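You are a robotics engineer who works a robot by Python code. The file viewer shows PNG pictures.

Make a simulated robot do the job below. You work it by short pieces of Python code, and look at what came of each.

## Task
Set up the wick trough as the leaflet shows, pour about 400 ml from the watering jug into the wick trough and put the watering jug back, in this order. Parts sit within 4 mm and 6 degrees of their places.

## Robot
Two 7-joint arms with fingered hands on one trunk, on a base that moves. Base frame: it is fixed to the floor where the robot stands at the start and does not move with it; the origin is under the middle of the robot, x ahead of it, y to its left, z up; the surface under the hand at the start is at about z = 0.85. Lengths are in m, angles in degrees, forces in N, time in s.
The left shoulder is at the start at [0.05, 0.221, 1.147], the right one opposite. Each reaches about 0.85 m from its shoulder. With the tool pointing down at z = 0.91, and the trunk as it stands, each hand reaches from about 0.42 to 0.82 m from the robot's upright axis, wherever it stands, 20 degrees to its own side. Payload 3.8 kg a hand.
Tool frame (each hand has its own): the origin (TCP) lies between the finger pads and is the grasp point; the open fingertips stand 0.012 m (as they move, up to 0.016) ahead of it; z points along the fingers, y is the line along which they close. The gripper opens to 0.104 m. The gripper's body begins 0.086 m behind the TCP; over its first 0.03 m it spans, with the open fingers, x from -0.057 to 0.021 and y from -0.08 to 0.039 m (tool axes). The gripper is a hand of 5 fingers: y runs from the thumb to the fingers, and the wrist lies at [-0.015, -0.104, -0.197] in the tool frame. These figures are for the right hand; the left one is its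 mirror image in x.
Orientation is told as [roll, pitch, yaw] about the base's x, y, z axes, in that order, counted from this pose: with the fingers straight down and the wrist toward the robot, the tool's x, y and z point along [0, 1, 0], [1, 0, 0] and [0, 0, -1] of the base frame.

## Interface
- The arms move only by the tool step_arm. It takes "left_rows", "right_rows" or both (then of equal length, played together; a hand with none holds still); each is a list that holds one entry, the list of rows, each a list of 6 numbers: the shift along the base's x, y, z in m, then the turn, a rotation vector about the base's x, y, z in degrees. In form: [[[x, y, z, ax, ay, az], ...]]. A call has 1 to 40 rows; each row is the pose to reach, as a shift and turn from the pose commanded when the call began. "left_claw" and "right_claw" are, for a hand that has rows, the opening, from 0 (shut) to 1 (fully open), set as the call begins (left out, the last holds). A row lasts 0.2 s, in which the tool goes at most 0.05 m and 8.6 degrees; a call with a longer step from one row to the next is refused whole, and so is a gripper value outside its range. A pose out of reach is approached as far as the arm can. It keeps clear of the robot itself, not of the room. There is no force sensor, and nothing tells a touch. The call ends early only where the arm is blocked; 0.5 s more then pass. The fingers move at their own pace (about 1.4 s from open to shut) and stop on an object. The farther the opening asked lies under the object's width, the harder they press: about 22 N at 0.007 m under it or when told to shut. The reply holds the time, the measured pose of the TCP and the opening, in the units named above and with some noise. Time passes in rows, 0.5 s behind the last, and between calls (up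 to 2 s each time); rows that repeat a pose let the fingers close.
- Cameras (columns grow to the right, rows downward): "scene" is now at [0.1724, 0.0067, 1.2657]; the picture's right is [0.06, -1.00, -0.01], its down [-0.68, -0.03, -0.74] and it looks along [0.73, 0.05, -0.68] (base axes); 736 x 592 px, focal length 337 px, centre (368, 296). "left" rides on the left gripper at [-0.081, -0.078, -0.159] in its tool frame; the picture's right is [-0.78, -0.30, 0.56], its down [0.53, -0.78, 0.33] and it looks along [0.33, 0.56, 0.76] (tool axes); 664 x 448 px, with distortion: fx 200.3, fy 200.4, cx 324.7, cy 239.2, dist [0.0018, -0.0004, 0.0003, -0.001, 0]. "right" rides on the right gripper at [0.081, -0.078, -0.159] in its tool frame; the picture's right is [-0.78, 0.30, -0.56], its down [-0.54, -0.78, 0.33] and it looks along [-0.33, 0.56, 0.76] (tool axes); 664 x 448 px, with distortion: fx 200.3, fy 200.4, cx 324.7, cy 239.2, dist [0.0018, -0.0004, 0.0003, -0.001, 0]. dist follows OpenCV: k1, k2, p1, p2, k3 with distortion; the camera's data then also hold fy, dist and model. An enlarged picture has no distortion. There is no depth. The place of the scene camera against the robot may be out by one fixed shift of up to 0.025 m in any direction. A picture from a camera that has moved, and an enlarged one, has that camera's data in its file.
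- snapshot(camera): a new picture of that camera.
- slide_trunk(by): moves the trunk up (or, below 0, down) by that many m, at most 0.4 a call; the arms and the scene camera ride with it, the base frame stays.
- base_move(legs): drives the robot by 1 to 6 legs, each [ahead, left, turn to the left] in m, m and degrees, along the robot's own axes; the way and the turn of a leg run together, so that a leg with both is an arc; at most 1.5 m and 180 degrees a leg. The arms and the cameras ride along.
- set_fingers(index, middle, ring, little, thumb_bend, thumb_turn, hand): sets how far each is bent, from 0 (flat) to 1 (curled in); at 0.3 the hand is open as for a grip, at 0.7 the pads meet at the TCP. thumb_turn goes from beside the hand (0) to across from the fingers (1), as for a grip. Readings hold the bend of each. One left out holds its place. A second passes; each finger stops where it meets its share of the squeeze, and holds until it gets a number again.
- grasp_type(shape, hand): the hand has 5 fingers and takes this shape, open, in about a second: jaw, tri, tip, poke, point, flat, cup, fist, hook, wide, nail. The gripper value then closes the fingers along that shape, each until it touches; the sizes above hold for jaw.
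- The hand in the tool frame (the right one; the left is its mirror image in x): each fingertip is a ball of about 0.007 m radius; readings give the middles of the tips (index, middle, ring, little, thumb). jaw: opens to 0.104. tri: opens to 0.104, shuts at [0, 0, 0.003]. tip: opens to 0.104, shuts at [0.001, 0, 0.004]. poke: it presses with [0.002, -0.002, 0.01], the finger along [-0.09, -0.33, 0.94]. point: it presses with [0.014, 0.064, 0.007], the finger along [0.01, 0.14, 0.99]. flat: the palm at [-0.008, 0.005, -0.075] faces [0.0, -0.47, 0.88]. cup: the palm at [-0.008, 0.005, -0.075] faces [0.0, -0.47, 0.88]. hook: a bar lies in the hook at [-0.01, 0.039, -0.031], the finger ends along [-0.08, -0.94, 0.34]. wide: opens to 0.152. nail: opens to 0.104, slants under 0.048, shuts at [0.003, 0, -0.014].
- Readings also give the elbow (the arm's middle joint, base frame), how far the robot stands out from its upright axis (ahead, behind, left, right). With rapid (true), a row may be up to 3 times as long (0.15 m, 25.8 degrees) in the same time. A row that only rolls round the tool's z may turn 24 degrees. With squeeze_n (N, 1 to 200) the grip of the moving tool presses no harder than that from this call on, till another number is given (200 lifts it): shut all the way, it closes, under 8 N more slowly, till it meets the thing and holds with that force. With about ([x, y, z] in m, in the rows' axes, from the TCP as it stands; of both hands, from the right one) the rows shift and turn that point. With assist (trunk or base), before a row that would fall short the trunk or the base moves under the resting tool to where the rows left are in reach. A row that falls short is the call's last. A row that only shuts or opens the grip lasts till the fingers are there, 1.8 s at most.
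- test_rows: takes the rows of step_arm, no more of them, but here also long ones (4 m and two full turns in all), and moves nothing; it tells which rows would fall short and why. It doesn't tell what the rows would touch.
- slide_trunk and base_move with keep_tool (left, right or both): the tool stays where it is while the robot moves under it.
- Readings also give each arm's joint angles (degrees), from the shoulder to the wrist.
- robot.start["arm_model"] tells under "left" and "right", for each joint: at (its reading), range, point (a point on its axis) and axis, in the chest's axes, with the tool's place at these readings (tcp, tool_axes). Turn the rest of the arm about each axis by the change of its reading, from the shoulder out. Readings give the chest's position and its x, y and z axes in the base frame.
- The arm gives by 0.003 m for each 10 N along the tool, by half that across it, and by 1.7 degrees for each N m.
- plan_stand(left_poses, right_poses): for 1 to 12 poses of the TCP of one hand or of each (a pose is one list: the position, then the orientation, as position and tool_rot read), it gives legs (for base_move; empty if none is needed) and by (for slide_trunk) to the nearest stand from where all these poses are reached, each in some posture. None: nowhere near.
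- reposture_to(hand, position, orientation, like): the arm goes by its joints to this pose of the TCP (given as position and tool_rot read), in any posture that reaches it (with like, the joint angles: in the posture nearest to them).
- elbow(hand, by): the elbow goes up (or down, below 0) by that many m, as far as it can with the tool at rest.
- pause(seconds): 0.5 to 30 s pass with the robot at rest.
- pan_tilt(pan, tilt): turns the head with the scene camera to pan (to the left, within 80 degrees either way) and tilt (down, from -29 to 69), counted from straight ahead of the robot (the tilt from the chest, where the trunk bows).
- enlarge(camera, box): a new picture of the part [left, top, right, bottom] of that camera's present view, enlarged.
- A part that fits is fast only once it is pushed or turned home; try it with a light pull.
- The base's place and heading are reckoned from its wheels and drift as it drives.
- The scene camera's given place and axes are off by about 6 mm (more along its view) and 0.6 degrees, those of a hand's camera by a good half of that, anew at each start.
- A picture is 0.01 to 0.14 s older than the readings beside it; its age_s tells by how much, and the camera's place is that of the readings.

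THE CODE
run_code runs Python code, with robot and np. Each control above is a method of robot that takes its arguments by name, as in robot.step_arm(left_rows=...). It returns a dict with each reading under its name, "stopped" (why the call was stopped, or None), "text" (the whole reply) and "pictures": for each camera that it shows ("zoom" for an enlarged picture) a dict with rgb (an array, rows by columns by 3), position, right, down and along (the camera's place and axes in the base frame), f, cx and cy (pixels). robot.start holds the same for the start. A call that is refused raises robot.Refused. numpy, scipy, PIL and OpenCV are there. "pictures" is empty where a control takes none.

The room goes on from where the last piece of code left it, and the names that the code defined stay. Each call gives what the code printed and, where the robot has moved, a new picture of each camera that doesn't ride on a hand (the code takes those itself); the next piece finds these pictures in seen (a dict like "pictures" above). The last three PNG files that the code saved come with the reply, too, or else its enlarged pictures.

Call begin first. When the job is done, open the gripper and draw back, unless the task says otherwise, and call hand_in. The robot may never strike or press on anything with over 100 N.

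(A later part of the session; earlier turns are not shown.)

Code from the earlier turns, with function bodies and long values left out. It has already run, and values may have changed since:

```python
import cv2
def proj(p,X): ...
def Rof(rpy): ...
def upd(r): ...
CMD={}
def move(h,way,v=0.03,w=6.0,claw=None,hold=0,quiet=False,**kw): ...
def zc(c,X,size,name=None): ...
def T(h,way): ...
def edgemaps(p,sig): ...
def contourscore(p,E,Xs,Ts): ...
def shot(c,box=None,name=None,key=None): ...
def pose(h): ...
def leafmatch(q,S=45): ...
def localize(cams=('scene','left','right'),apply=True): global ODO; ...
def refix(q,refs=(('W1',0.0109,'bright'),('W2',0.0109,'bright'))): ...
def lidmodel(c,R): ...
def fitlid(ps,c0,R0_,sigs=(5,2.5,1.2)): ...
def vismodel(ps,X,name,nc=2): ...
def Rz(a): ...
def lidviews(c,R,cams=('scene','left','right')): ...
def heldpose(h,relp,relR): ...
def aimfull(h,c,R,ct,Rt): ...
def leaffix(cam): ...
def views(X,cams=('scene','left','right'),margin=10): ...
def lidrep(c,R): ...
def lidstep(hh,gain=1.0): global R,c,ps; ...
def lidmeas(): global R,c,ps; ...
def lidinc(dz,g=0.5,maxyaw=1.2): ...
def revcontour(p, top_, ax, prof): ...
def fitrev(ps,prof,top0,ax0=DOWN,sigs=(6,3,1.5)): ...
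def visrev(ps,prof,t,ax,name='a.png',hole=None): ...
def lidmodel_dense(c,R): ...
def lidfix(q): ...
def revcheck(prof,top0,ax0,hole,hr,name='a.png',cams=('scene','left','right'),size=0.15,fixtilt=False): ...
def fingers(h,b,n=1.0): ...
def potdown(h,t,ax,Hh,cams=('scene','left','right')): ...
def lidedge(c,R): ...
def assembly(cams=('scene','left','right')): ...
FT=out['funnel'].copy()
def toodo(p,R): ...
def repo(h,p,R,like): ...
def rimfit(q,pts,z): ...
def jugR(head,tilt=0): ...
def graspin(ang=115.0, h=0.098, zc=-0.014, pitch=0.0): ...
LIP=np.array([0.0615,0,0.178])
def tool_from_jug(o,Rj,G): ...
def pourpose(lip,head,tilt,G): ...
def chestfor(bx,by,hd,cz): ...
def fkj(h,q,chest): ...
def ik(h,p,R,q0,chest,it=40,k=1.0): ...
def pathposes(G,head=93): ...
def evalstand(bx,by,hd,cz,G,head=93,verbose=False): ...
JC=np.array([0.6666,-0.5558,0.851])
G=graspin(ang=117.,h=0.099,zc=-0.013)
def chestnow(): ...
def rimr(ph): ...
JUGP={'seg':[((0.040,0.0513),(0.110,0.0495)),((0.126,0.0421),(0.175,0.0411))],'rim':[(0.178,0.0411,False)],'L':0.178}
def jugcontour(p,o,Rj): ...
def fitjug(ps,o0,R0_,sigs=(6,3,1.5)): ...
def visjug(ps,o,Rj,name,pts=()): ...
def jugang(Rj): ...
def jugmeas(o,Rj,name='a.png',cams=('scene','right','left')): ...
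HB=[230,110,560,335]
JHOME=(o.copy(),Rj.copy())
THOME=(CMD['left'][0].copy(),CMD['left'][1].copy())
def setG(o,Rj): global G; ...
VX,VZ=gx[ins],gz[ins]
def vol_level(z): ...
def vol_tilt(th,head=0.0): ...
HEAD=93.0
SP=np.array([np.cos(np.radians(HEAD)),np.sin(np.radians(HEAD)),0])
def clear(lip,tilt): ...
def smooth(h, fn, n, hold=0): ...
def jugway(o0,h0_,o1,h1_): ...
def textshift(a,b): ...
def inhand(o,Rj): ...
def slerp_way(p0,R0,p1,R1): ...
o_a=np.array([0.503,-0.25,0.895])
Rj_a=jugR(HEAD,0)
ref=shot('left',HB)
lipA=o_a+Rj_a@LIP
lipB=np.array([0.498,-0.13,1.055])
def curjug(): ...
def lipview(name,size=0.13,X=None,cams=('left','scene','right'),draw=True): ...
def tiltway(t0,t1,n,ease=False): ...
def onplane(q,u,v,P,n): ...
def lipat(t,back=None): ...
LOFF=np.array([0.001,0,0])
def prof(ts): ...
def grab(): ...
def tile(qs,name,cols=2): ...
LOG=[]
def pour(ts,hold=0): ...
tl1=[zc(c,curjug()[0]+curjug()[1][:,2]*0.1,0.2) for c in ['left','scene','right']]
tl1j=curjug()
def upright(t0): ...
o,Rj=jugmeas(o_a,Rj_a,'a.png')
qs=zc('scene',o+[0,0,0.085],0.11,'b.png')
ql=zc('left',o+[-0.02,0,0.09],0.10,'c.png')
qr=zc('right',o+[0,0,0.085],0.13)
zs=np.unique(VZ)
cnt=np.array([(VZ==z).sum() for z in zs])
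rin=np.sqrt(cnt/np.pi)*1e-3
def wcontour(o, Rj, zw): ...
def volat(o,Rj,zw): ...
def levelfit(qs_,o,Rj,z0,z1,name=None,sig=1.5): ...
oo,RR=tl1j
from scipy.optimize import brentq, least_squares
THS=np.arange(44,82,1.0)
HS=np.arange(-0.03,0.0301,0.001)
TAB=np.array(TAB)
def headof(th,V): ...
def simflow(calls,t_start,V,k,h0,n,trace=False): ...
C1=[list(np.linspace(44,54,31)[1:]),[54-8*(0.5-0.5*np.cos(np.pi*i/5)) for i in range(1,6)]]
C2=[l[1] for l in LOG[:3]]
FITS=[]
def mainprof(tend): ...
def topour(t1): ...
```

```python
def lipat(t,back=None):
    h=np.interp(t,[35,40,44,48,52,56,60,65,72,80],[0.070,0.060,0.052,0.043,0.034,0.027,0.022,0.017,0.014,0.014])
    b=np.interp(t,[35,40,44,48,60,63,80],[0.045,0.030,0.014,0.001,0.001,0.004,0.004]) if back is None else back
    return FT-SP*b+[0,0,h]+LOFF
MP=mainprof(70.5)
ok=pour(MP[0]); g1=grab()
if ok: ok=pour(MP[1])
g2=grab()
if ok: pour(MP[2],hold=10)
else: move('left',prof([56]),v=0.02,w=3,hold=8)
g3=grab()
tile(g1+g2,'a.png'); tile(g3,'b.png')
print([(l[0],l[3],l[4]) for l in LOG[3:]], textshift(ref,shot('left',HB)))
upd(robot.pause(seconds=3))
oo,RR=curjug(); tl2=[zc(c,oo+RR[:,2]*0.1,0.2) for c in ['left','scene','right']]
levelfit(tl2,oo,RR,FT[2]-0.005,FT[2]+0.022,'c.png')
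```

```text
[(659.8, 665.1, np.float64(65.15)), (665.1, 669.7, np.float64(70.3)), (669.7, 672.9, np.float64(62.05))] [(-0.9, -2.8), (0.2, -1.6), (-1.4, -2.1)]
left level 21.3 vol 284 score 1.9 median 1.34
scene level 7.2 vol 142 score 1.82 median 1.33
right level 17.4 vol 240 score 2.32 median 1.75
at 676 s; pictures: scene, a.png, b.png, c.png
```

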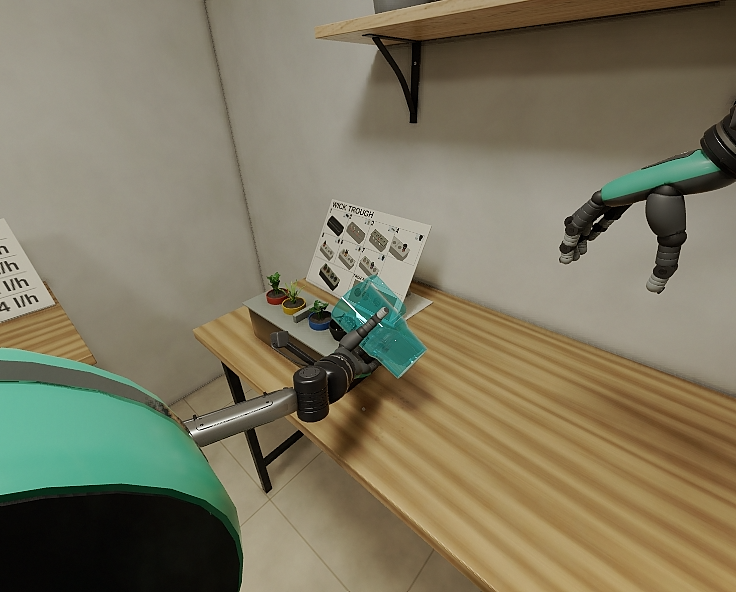

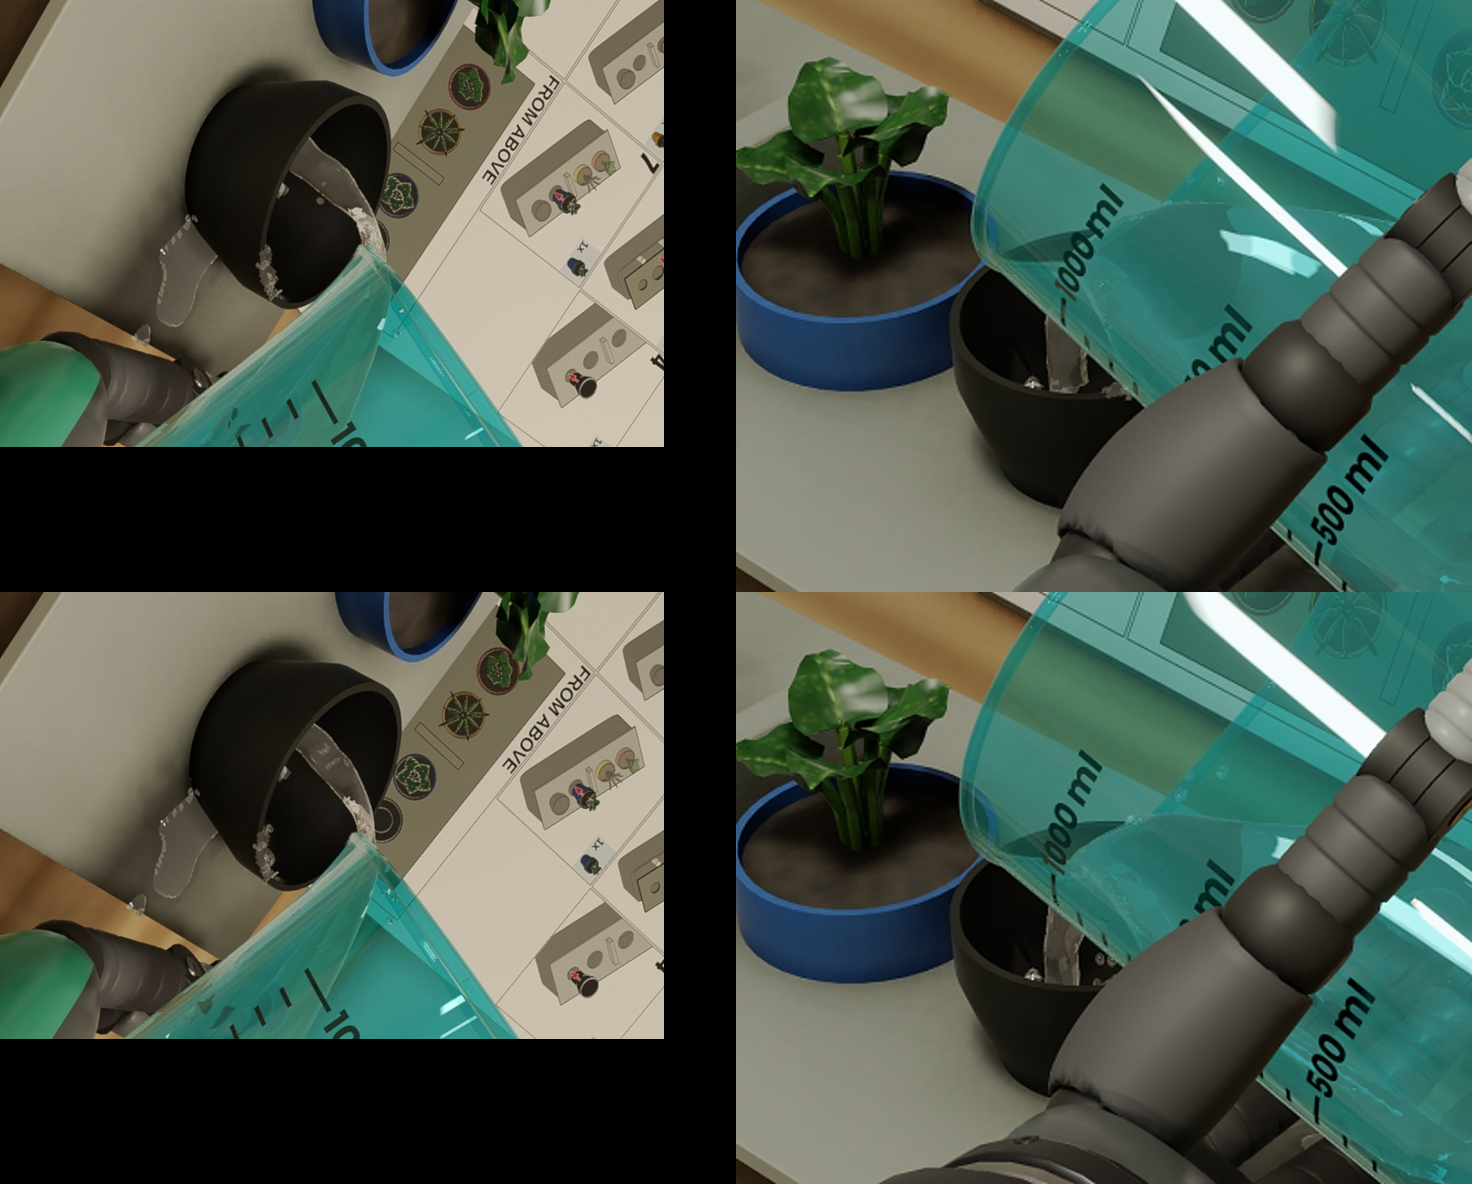

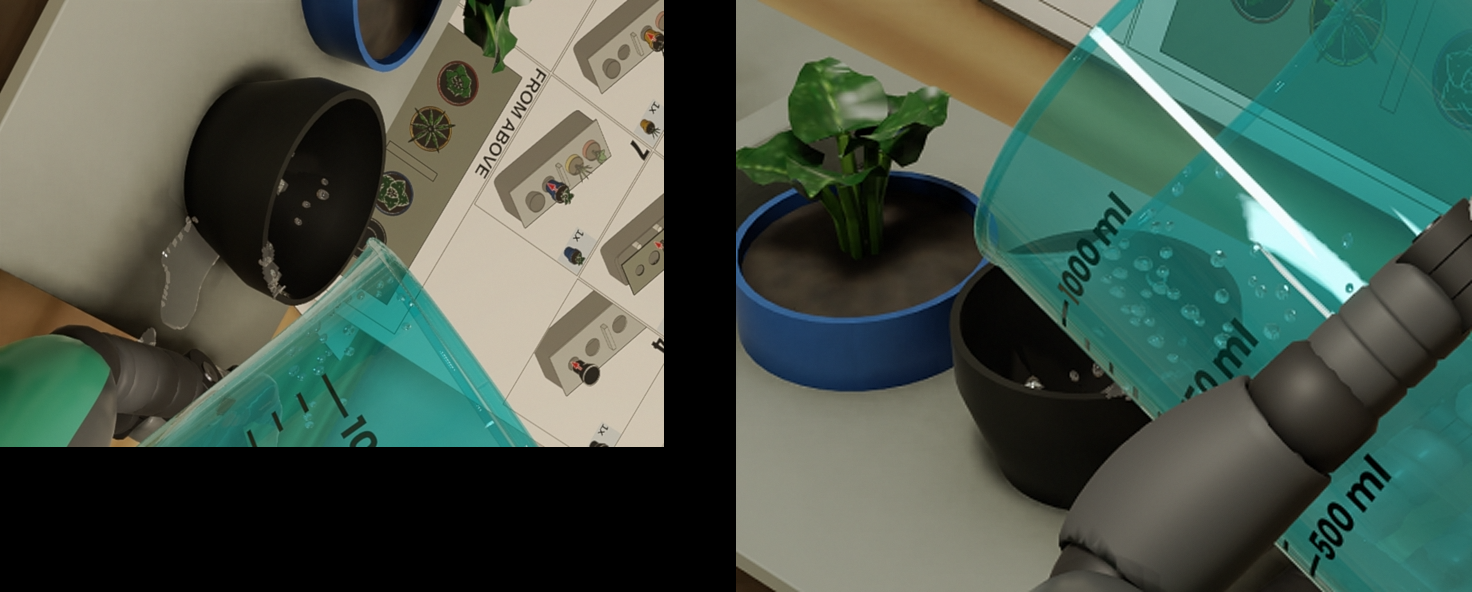

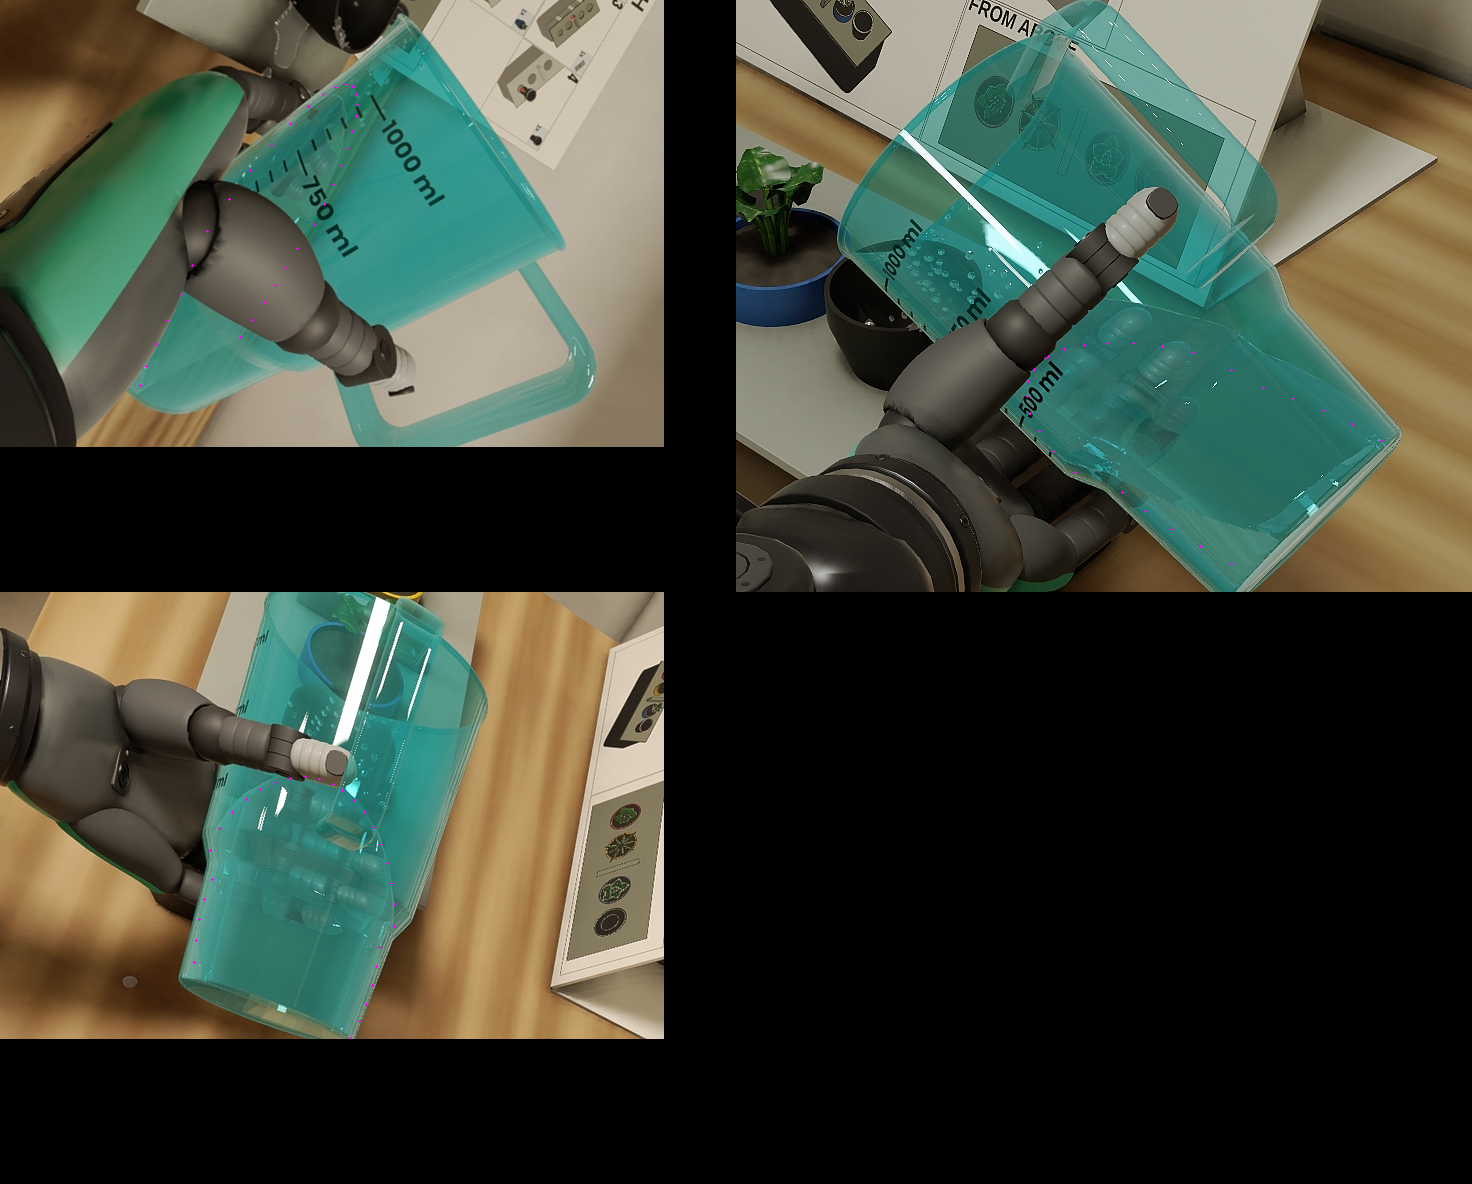

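```python
upright(62)
print(textshift(ref,shot('left',HB)))
o,Rj=jugmeas(o_a,Rj_a,'a.png')
qs=zc('scene',o+[0,0,0.05],0.11,'c.png'); ql=zc('left',o+[-0.0,0,0.05],0.11); qr=zc('right',o+[0,0,0.05],0.13)
levelfit([qs,ql,qr],o,Rj,o[2]+0.042,o[2]+0.064,'b.png')
```

```text
left pos [ 0.5129 -0.2218  1.028 ] rot [-106.5   27.    72.2] w 0.1145 q [-10.3, 41.0, -17.1, 113.4, 125.9, 49.8, 32.3] elb [0.0002, -0.15, 1.0572] chest [-0.0195, -0.5524, 1.2848] 
left pos [ 0.514  -0.2515  1.0017] rot [-95.4  -3.5  74.6] w 0.1145 q [-6.4, 40.2, -25.9, 104.9, 105.1, 54.3, 19.4] elb [0.0145, -0.1539, 1.0501] chest [-0.0195, -0.5524, 1.2848] 
[(-1.4, -3.0), (-0.2, -1.5), (-2.1, -2.2)]
jug foot [ 0.5026 -0.2519  0.8964] head,tilt,side [94.61  0.72 -0.14] lip [ 0.4971 -0.1884  1.0737] 3.49
scene level 53.4 vol 269 score 1.43 median 1.0
left level 62.7 vol 323 score 1.76 median 1.03
right level 54.9 vol 277 score 1.96 median 1.15
at 694 s; pictures: scene, a.png, c.png, b.png
```

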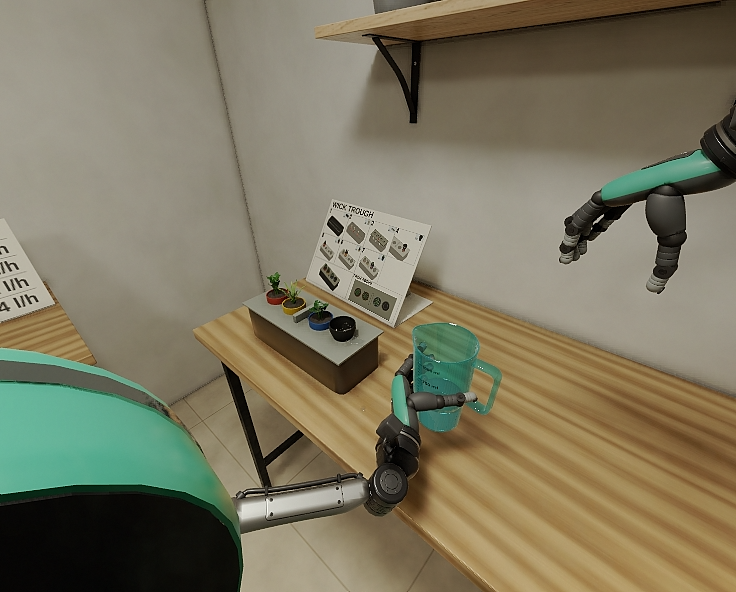

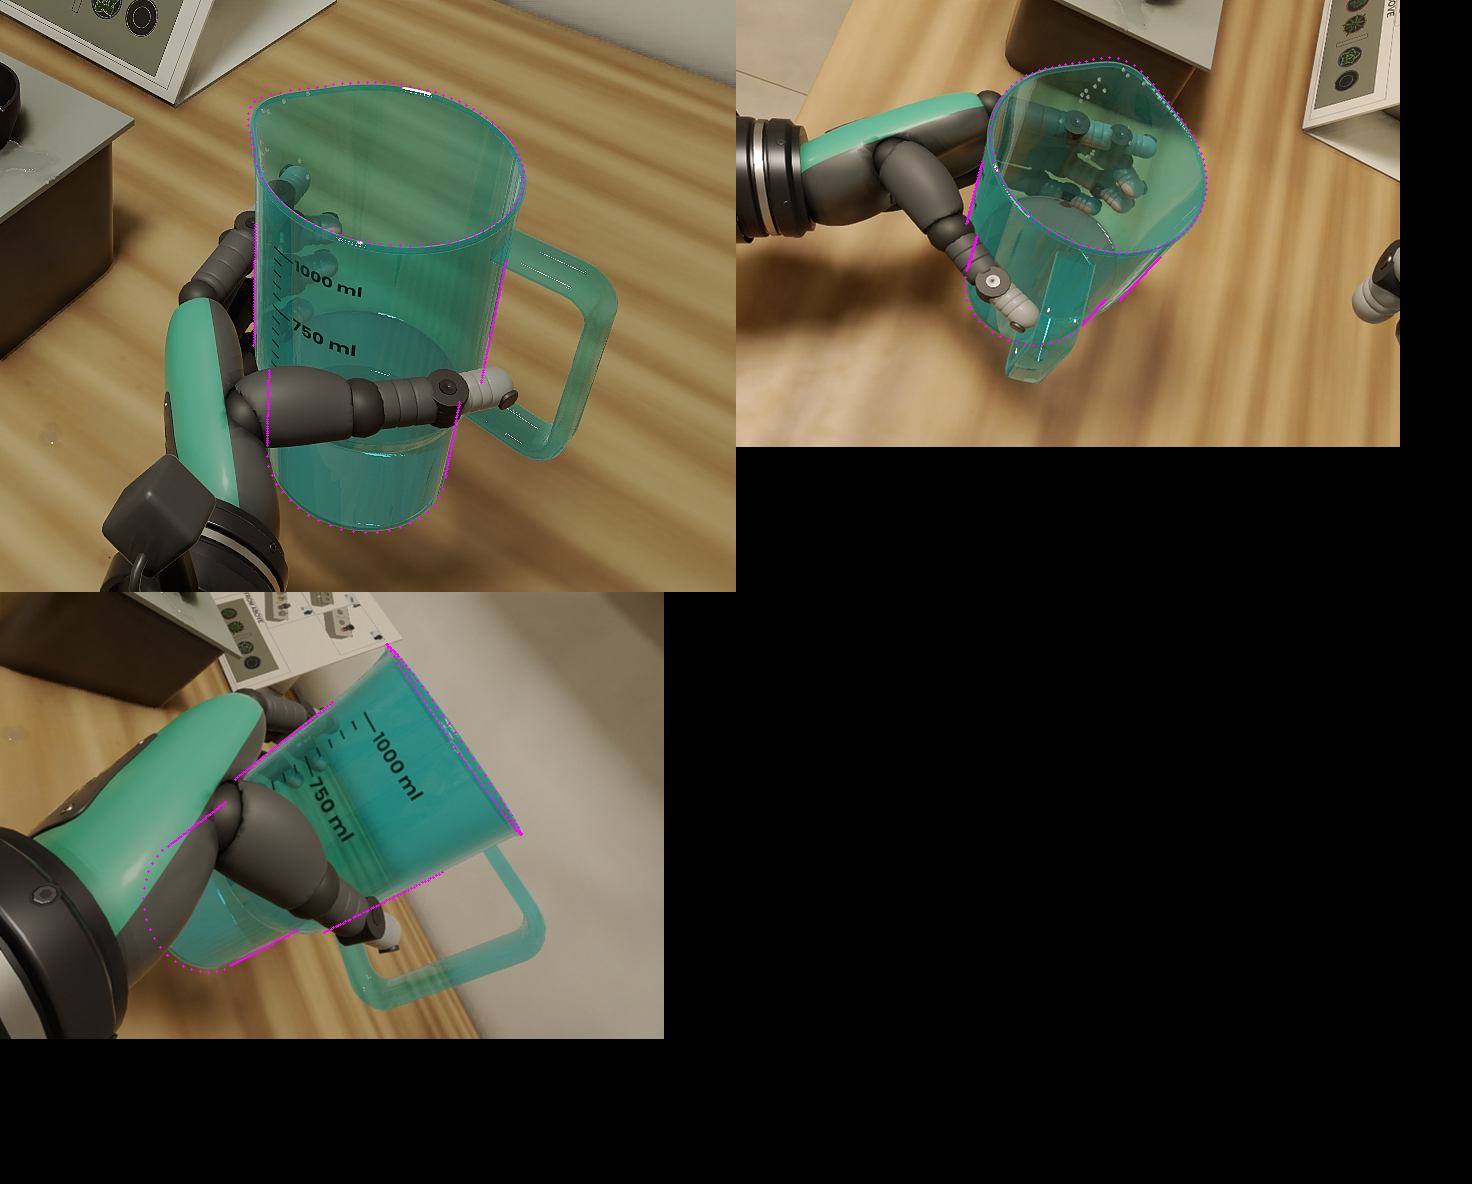

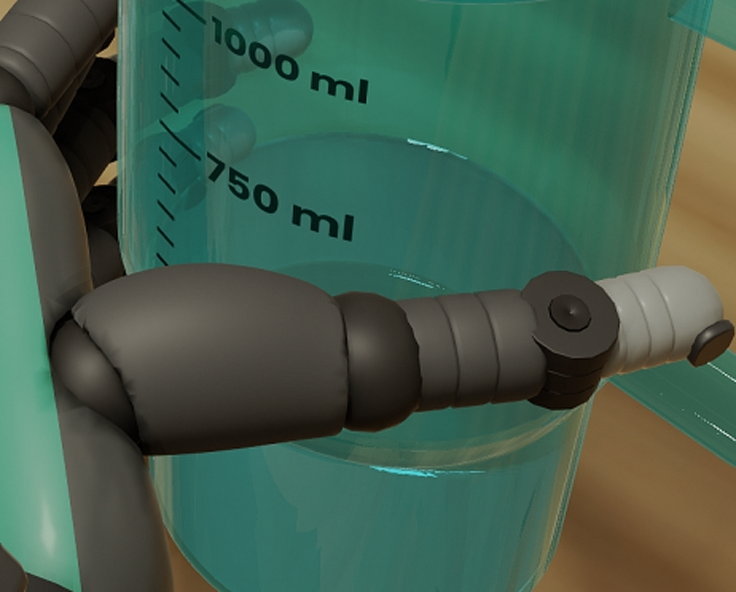

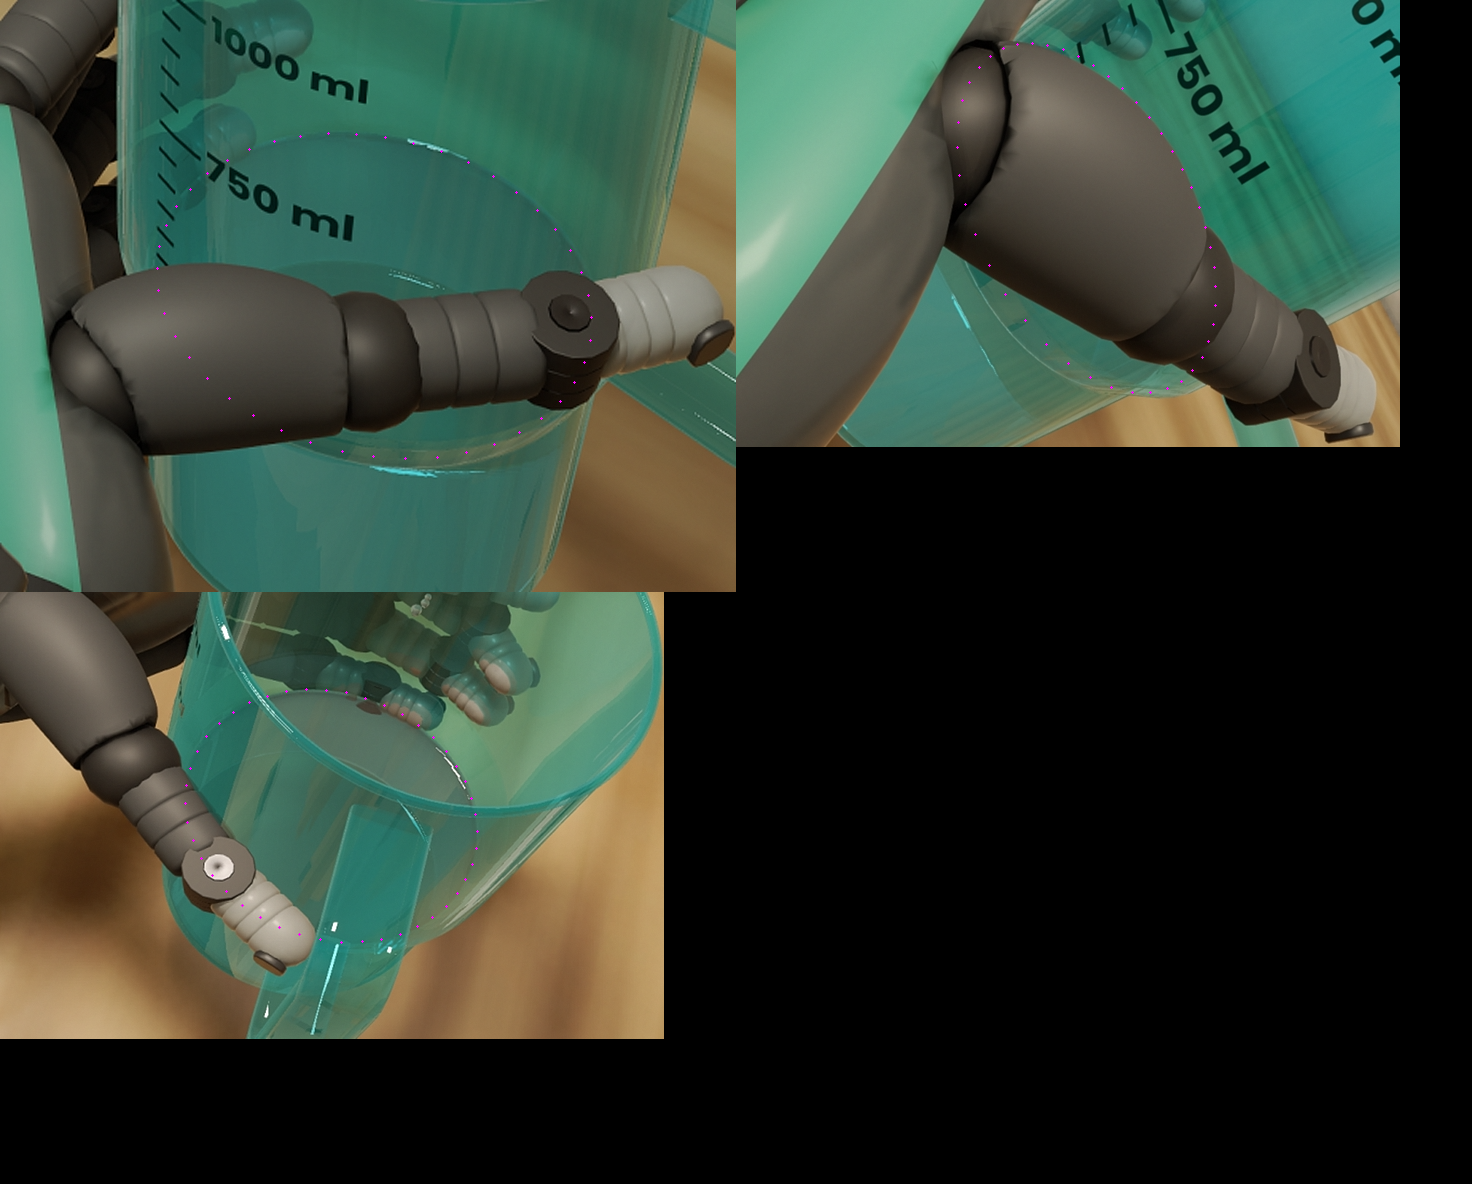

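```python
def pulse(te,nh=2): return [list(te-np.array([5.6,4.8,3.7,2.5,1.4,0.6,0.1]))+[te]*nh+[te-1.0,te-3,te-5.5,te-7,te-7.5]]
for te in [69.4,69.7,70,70.3,70.6]:
    print(te,[round(272-simflow(pulse(te),64,272,*f),1) for f in FITS[3:6]], 'Qmax',round(simflow(pulse(te),64,272,*FITS[4],True)[:,3].max(),1))
topour(64)
lipview('a.png',0.14,cams=('left','scene'))
```

```text
69.4 [np.float64(3.8), np.float64(1.5), np.float64(0.0)] Qmax 3.1
69.7 [np.float64(5.9), np.float64(3.2), np.float64(0.7)] Qmax 5.9
70 [np.float64(8.3), np.float64(5.5), np.float64(2.6)] Qmax 9.2
70.3 [np.float64(11.2), np.float64(8.5), np.float64(5.5)] Qmax 13.1
70.6 [np.float64(14.4), np.float64(12.0), np.float64(9.3)] Qmax 18.0
left pos [ 0.514  -0.2238  1.0328] rot [-108.    30.4   71.3] w 0.1145 q [-10.5, 40.6, -16.2, 115.0, 129.0, 49.8, 32.3] elb [0.0012, -0.1501, 1.0532] chest [-0.0194, -0.5524, 1.2849] 
left pos [ 0.5104 -0.1197  1.0342] rot [-109.8   34.3   70.8] w 0.1145 q [-18.8, 49.5, -2.4, 110.3, 135.1, 38.5, 43.4] elb [-0.0185, -0.1111, 1.094] chest [-0.0194, -0.5523, 1.2843] 
left pos [ 0.5092 -0.0923  1.0317] rot [-125.7   55.7   59.2] w 0.1145 q [-22.5, 51.5, 4.8, 110.9, 153.3, 31.1, 53.0] elb [-0.0227, -0.1042, 1.1058] chest [-0.0194, -0.5523, 1.2843] 
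[ 0.0012 -0.0047  0.0181] [92.95 63.95  0.11] [(-1.2, -3.6), (0.0, -2.0), (-2.0, -2.7)]
at 712 s; pictures: scene, a.png
```

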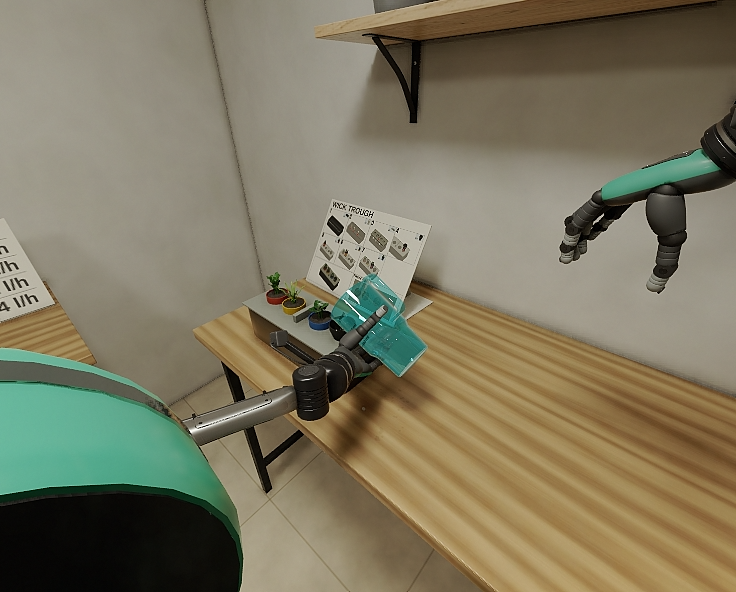

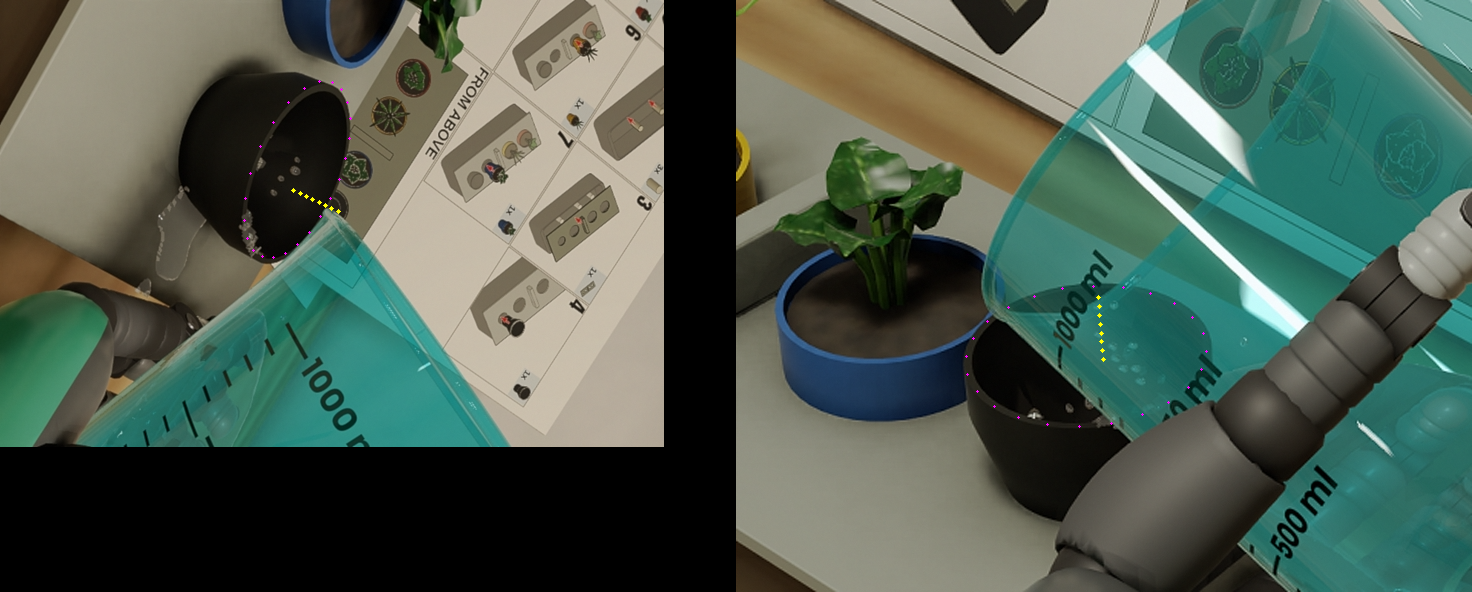

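```python
LOFF=np.array([0.001,0.004,0.0005]); print(clear(lipat(63),63),clear(lipat(71),71))
move('left',prof([64]),v=0.001,hold=4,quiet=True)
pour(pulse(70.7)[0],hold=10)
g3=grab(); tile(g3,'a.png')
upd(robot.pause(seconds=2))
LOFF=np.array([0.001,0.0,0.0005]); move('left',prof([63]),v=0.001,quiet=True)
upright(63)
o,Rj=jugmeas(o_a,Rj_a,'c.png')
qs=zc('scene',o+[0,0,0.05],0.11); qr=zc('right',o+[0,0,0.05],0.13)
levelfit([qs,qr],o,Rj,o[2]+0.042,o[2]+0.064,'b.png')
zc('scene',FT+[0,-0.04,-0.05],0.2,'c.png')
```

```text
[11. 17. 32. 13. 95.] [ 18.  20.  38.  13. 115.]
left pos [ 0.5126 -0.2209  1.0285] rot [-106.8   27.    72.2] w 0.1144 q [-9.3, 42.9, -19.0, 113.2, 126.1, 51.5, 34.1] elb [0.0036, -0.1395, 1.0631] chest [-0.02, -0.5533, 1.2851] 
left pos [ 0.5118 -0.2505  1.0017] rot [-95.8  -3.4  74.6] w 0.1144 q [-4.7, 42.5, -28.9, 104.6, 106.3, 56.7, 21.0] elb [0.0219, -0.1457, 1.0585] chest [-0.0197, -0.5539, 1.2846] 
jug foot [ 0.5029 -0.2535  0.8956] head,tilt,side [94.8   1.58 -0.17] lip [ 0.4968 -0.1874  1.0718] 3.5
scene level 50.4 vol 253 score 1.51 median 0.94
right level 52.5 vol 264 score 1.88 median 1.22
at 741 s; pictures: scene, a.png, b.png, c.png
```

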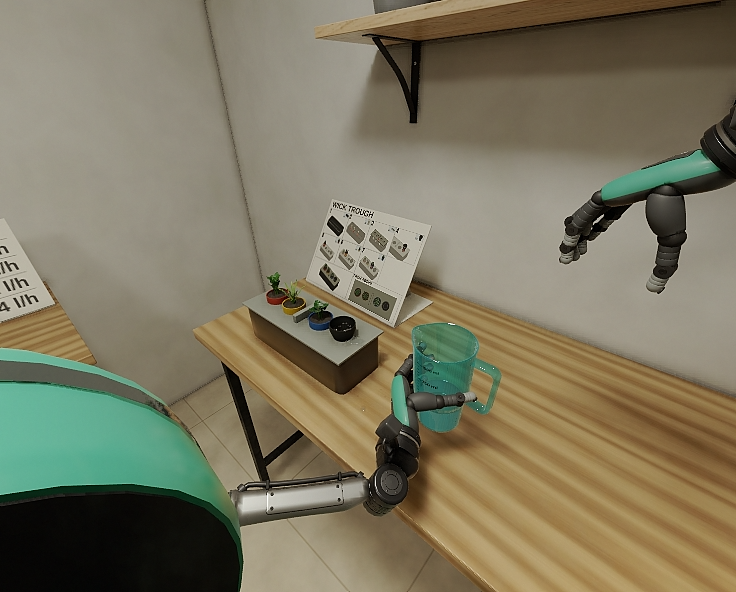

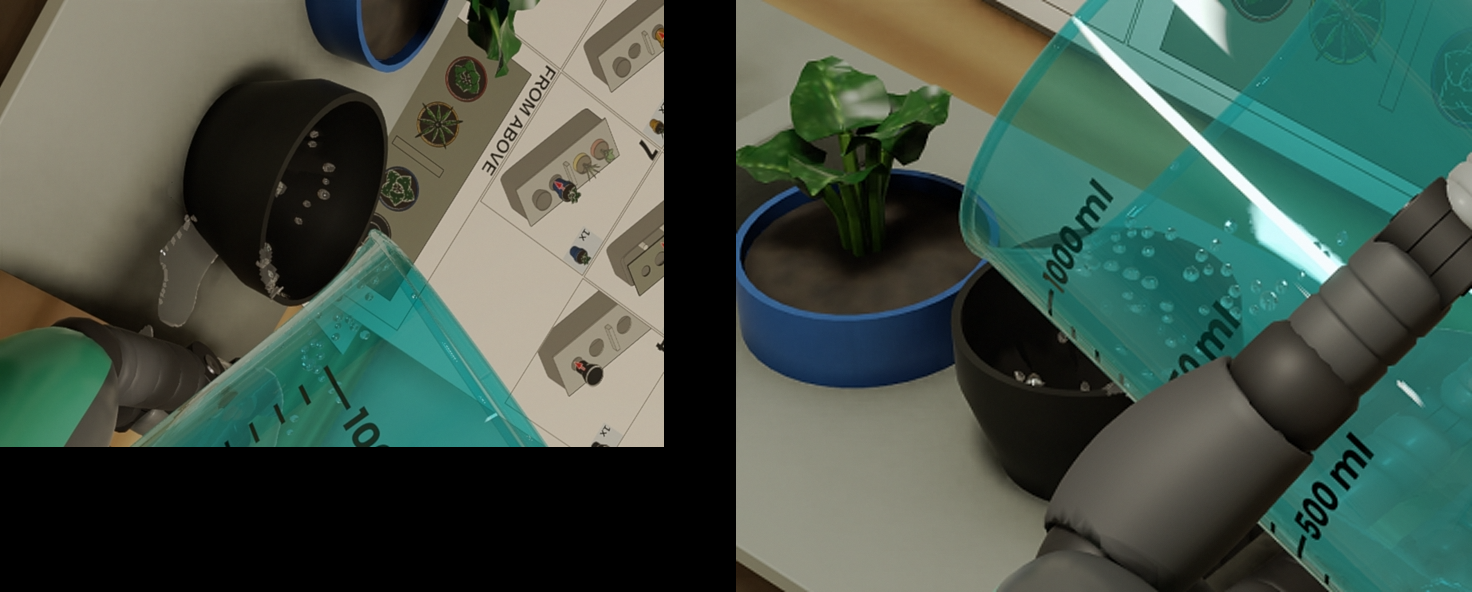

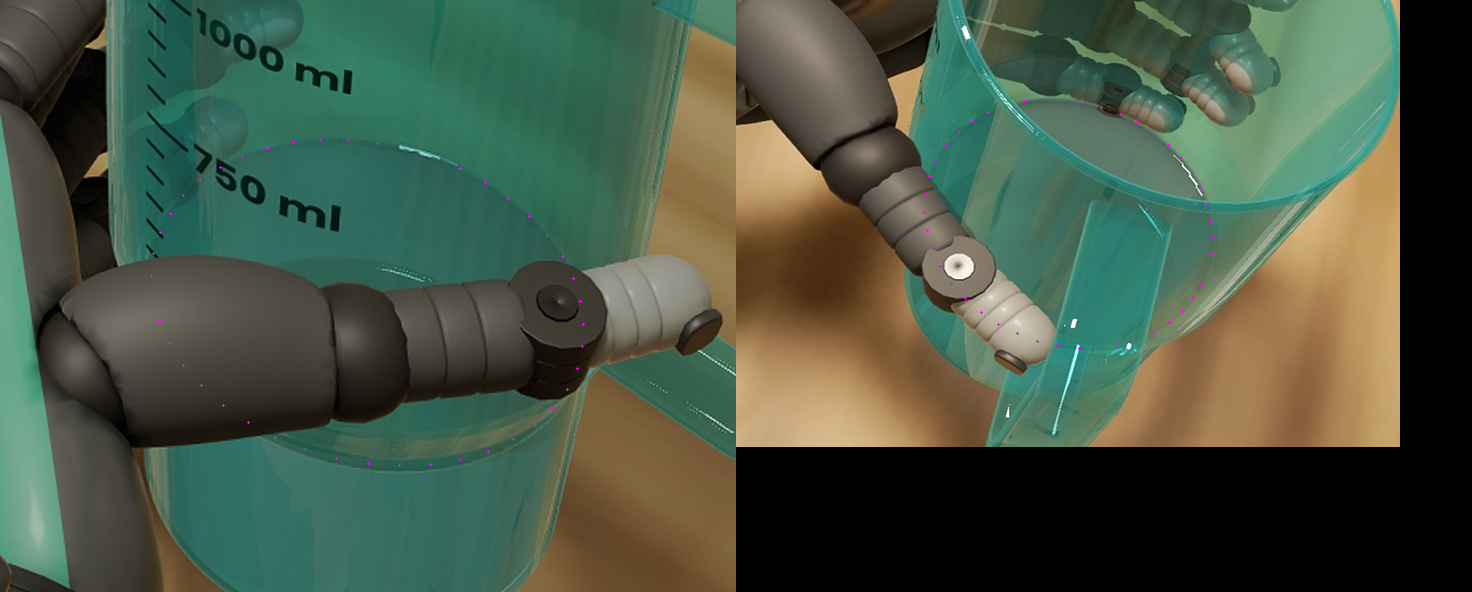

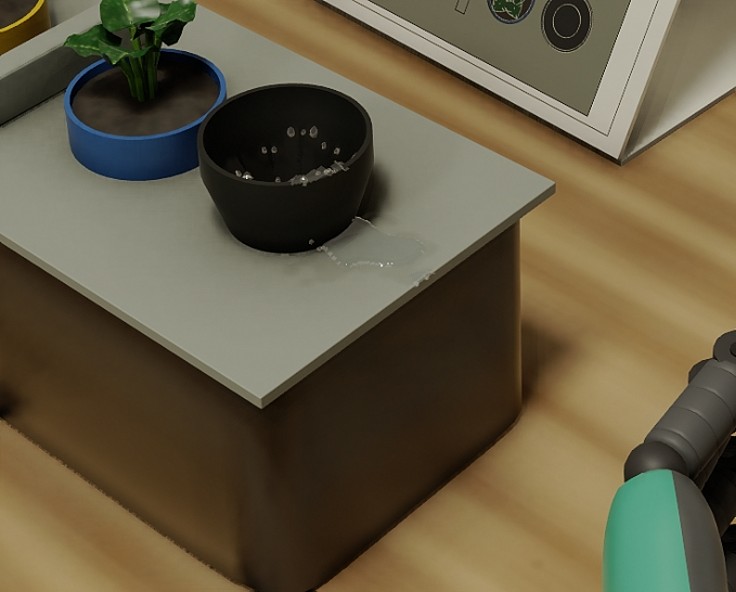

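```python
print(JC,JHOME,THOME)
o,Rj=jugmeas(o,Rj,'a.png'); setG(o,Rj); inhand(o,Rj)
print(T('right',[(np.array([0.62,-0.78,1.22]),Rof([0,0,35]))]))
oh=np.array([JC[0],JC[1],0.851])
fn=jugway(o_a,94,oh+[0,0,0.04],75)
print(T('left',[fn(s) for s in np.linspace(0,1,6)]+[tool_from_jug(oh,jugR(75),G)]))
print(tool_from_jug(oh,jugR(75),G)); print(CMD['right'])
```

```text
[ 0.6666 -0.5558  0.851 ] (array([ 0.6699, -0.5563,  0.8515]), array([[ 0.2585, -0.966 ,  0.0078],
       [ 0.966 ,  0.2585,  0.0034],
       [-0.0054,  0.0067,  1.    ]])) (array([ 0.677 , -0.5645,  0.95  ]), array([[ 0.    ,  0.6691,  0.7431],
       [ 0.    ,  0.7431, -0.6691],
       [-1.    ,  0.    ,  0.    ]]))
jug foot [ 0.503  -0.2532  0.8956] head,tilt,side [94.79  1.46 -0.2 ] lip [ 0.4969 -0.1874  1.072 ] 3.44
axis in tool [-0.9927  0.0819  0.0887] spout [ 0.0459  0.9354 -0.3507] centre at x=0 [ 0.     -0.0026 -0.0091] height 0.10505553434076471
   index r 66.5 ang -28 z 118
   middle r 53.5 ang -38 z 97
   ring r 53.1 ang -38 z 74
   little r 48.2 ang -22 z 54
   thumb r 63.2 ang 167 z 99
every row is in reach
right fingertips at the last pose, as now bent (base frame): [[0.654, -0.748, 1.216], [0.664, -0.761, 1.216], [0.675, -0.775, 1.22], [0.684, -0.787, 1.235], [0.583, -0.811, 1.218]]
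every row is in reach
left fingertips at the last pose, as now bent (base frame): [[0.714, -0.51, 0.968], [0.71, -0.526, 0.946], [0.71, -0.526, 0.924], [0.696, -0.519, 0.904], [0.639, -0.613, 0.948]]
(array([ 0.6767, -0.5594,  0.9559]), array([[ 0.1192,  0.5745,  0.8098],
       [ 0.015 ,  0.8145, -0.58  ],
       [-0.9928,  0.0813,  0.0885]]))
(array([ 0.56, -0.42,  1.24]), array([[-0.9659,  0.2588,  0.    ],
       [ 0.2588,  0.9659,  0.    ],
       [ 0.    ,  0.    , -1.    ]]))
at 741 s; pictures: scene, a.png
```

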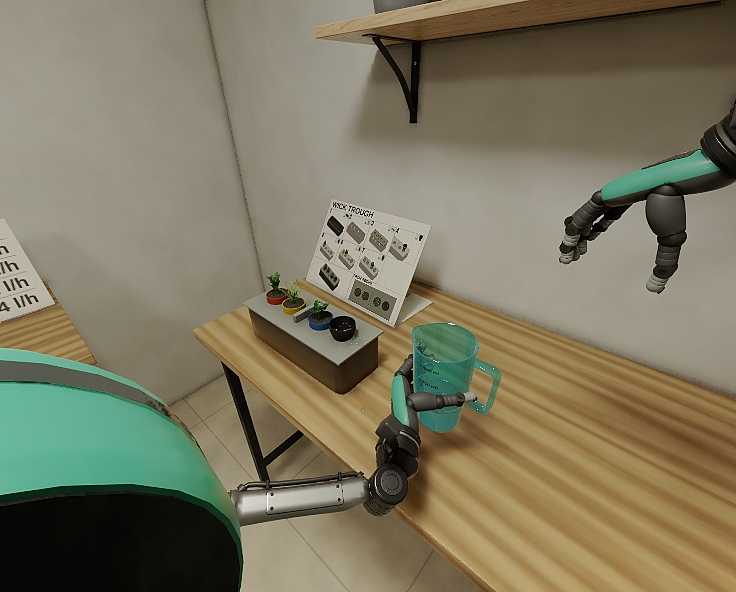

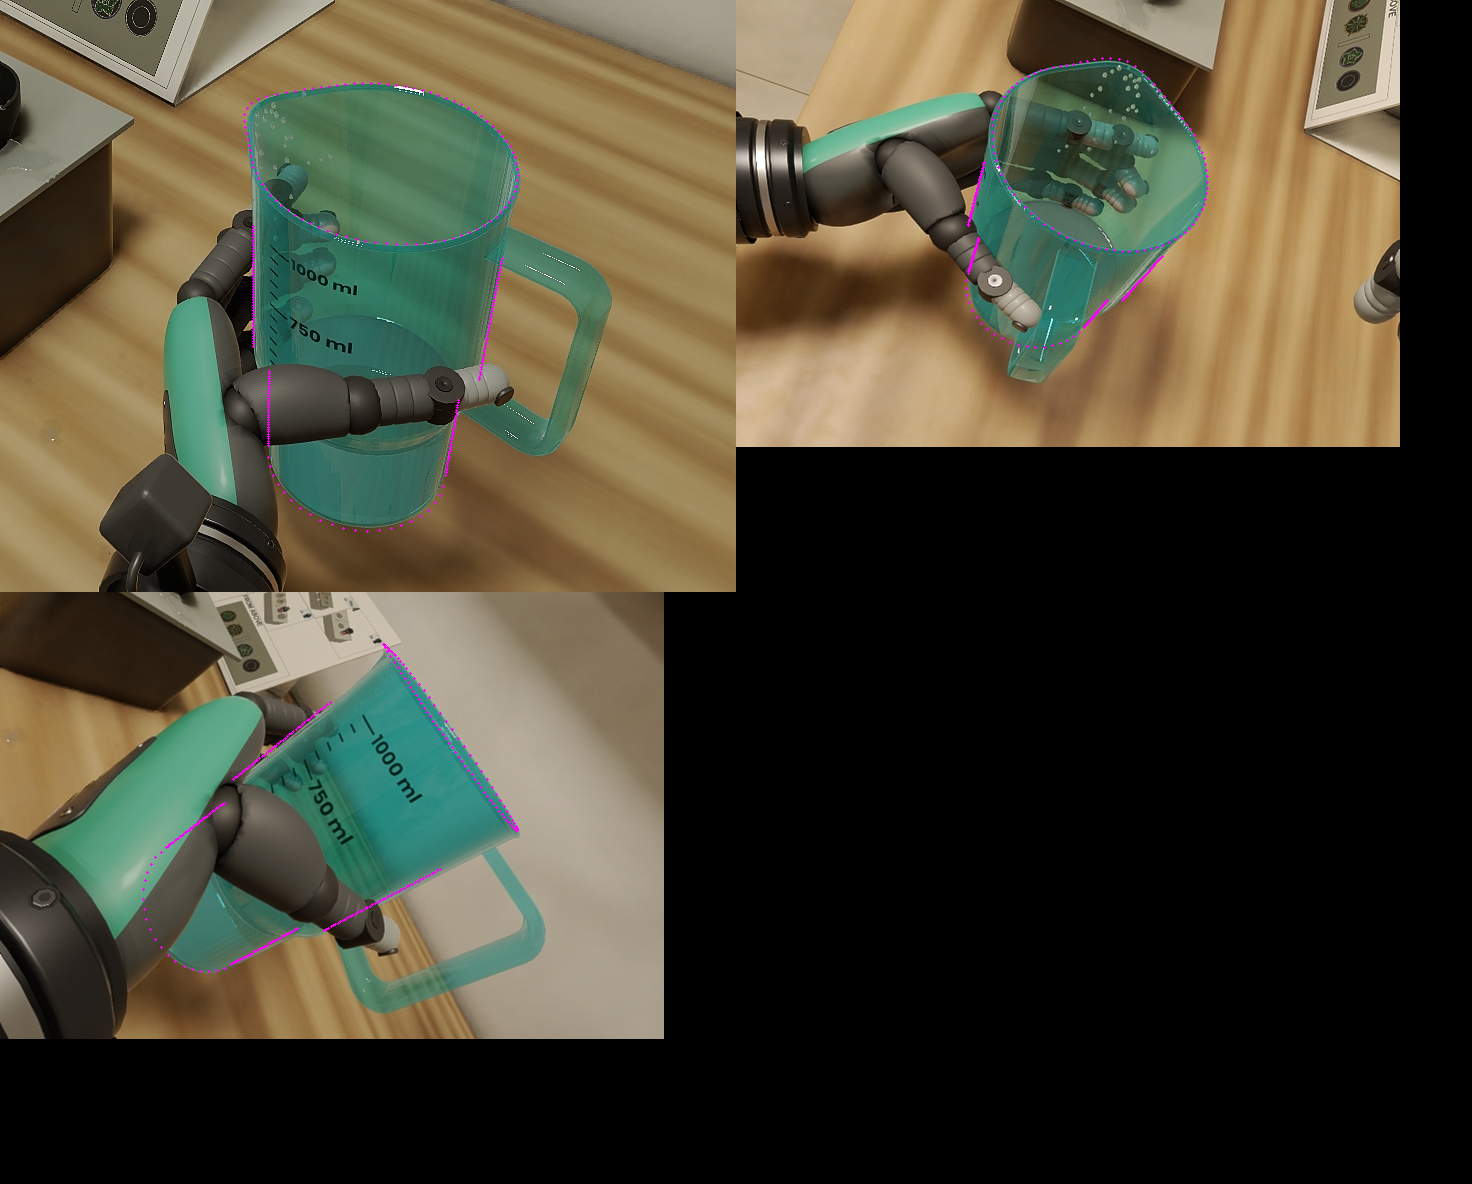

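```python
move('right',(np.array([0.62,-0.78,1.22]),[0,0,35]),v=0.02,w=3)
upd(robot.pan_tilt(pan=8,tilt=36))
oh=np.array([0.6685,-0.556,0.851])
pa,Ra_=tool_from_jug(o_a,jugR(94),G); smooth('left',slerp_way(*CMD['left'],pa,Ra_),5)
smooth('left',jugway(o_a,94,oh+[0,0,0.045],75),36,hold=3)
o,Rj=jugmeas(oh+[0,0,0.045],jugR(75),'a.png')
p,R_=pose('left'); Wp=p+R_@np.array([0.015,-0.104,-0.197]); print('wrist',Wp)
wa=zc('scene',Wp,0.22,'b.png'); wb=zc('right',Wp,0.22,'c.png')
```

```text
right pos [ 0.6216 -0.779   1.2205] rot [ 0.2  0.2 34.9] w 0.0804 q [88.5, 41.2, -60.3, 68.7, 83.7, -78.4, -10.1] elb [0.2533, -0.9434, 1.285] chest [-0.0207, -0.5531, 1.2877] 
left pos [ 0.5133 -0.2512  1.0001] rot [-94.9  -4.5  73.6] w 0.1144 q [-4.7, 43.4, -29.0, 104.5, 106.1, 55.8, 20.6] elb [0.0231, -0.14, 1.0615] chest [-0.0208, -0.5531, 1.2877] 
left pos [ 0.6786 -0.5606  1.0017] rot [-94.7  -4.4  54.8] w 0.111 q [35.6, 1.2, -48.6, 54.3, 93.5, 42.8, 23.5] elb [0.1974, -0.3498, 1.0553] chest [-0.0204, -0.5534, 1.2872] 
jug foot [ 0.6668 -0.5579  0.8973] head,tilt,side [72.62  1.25  0.5 ] lip [ 0.6878 -0.4959  1.0739] 3.53
wrist [ 0.4607 -0.5311  0.9627]
at 756 s; pictures: scene, a.png, b.png, c.png
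```

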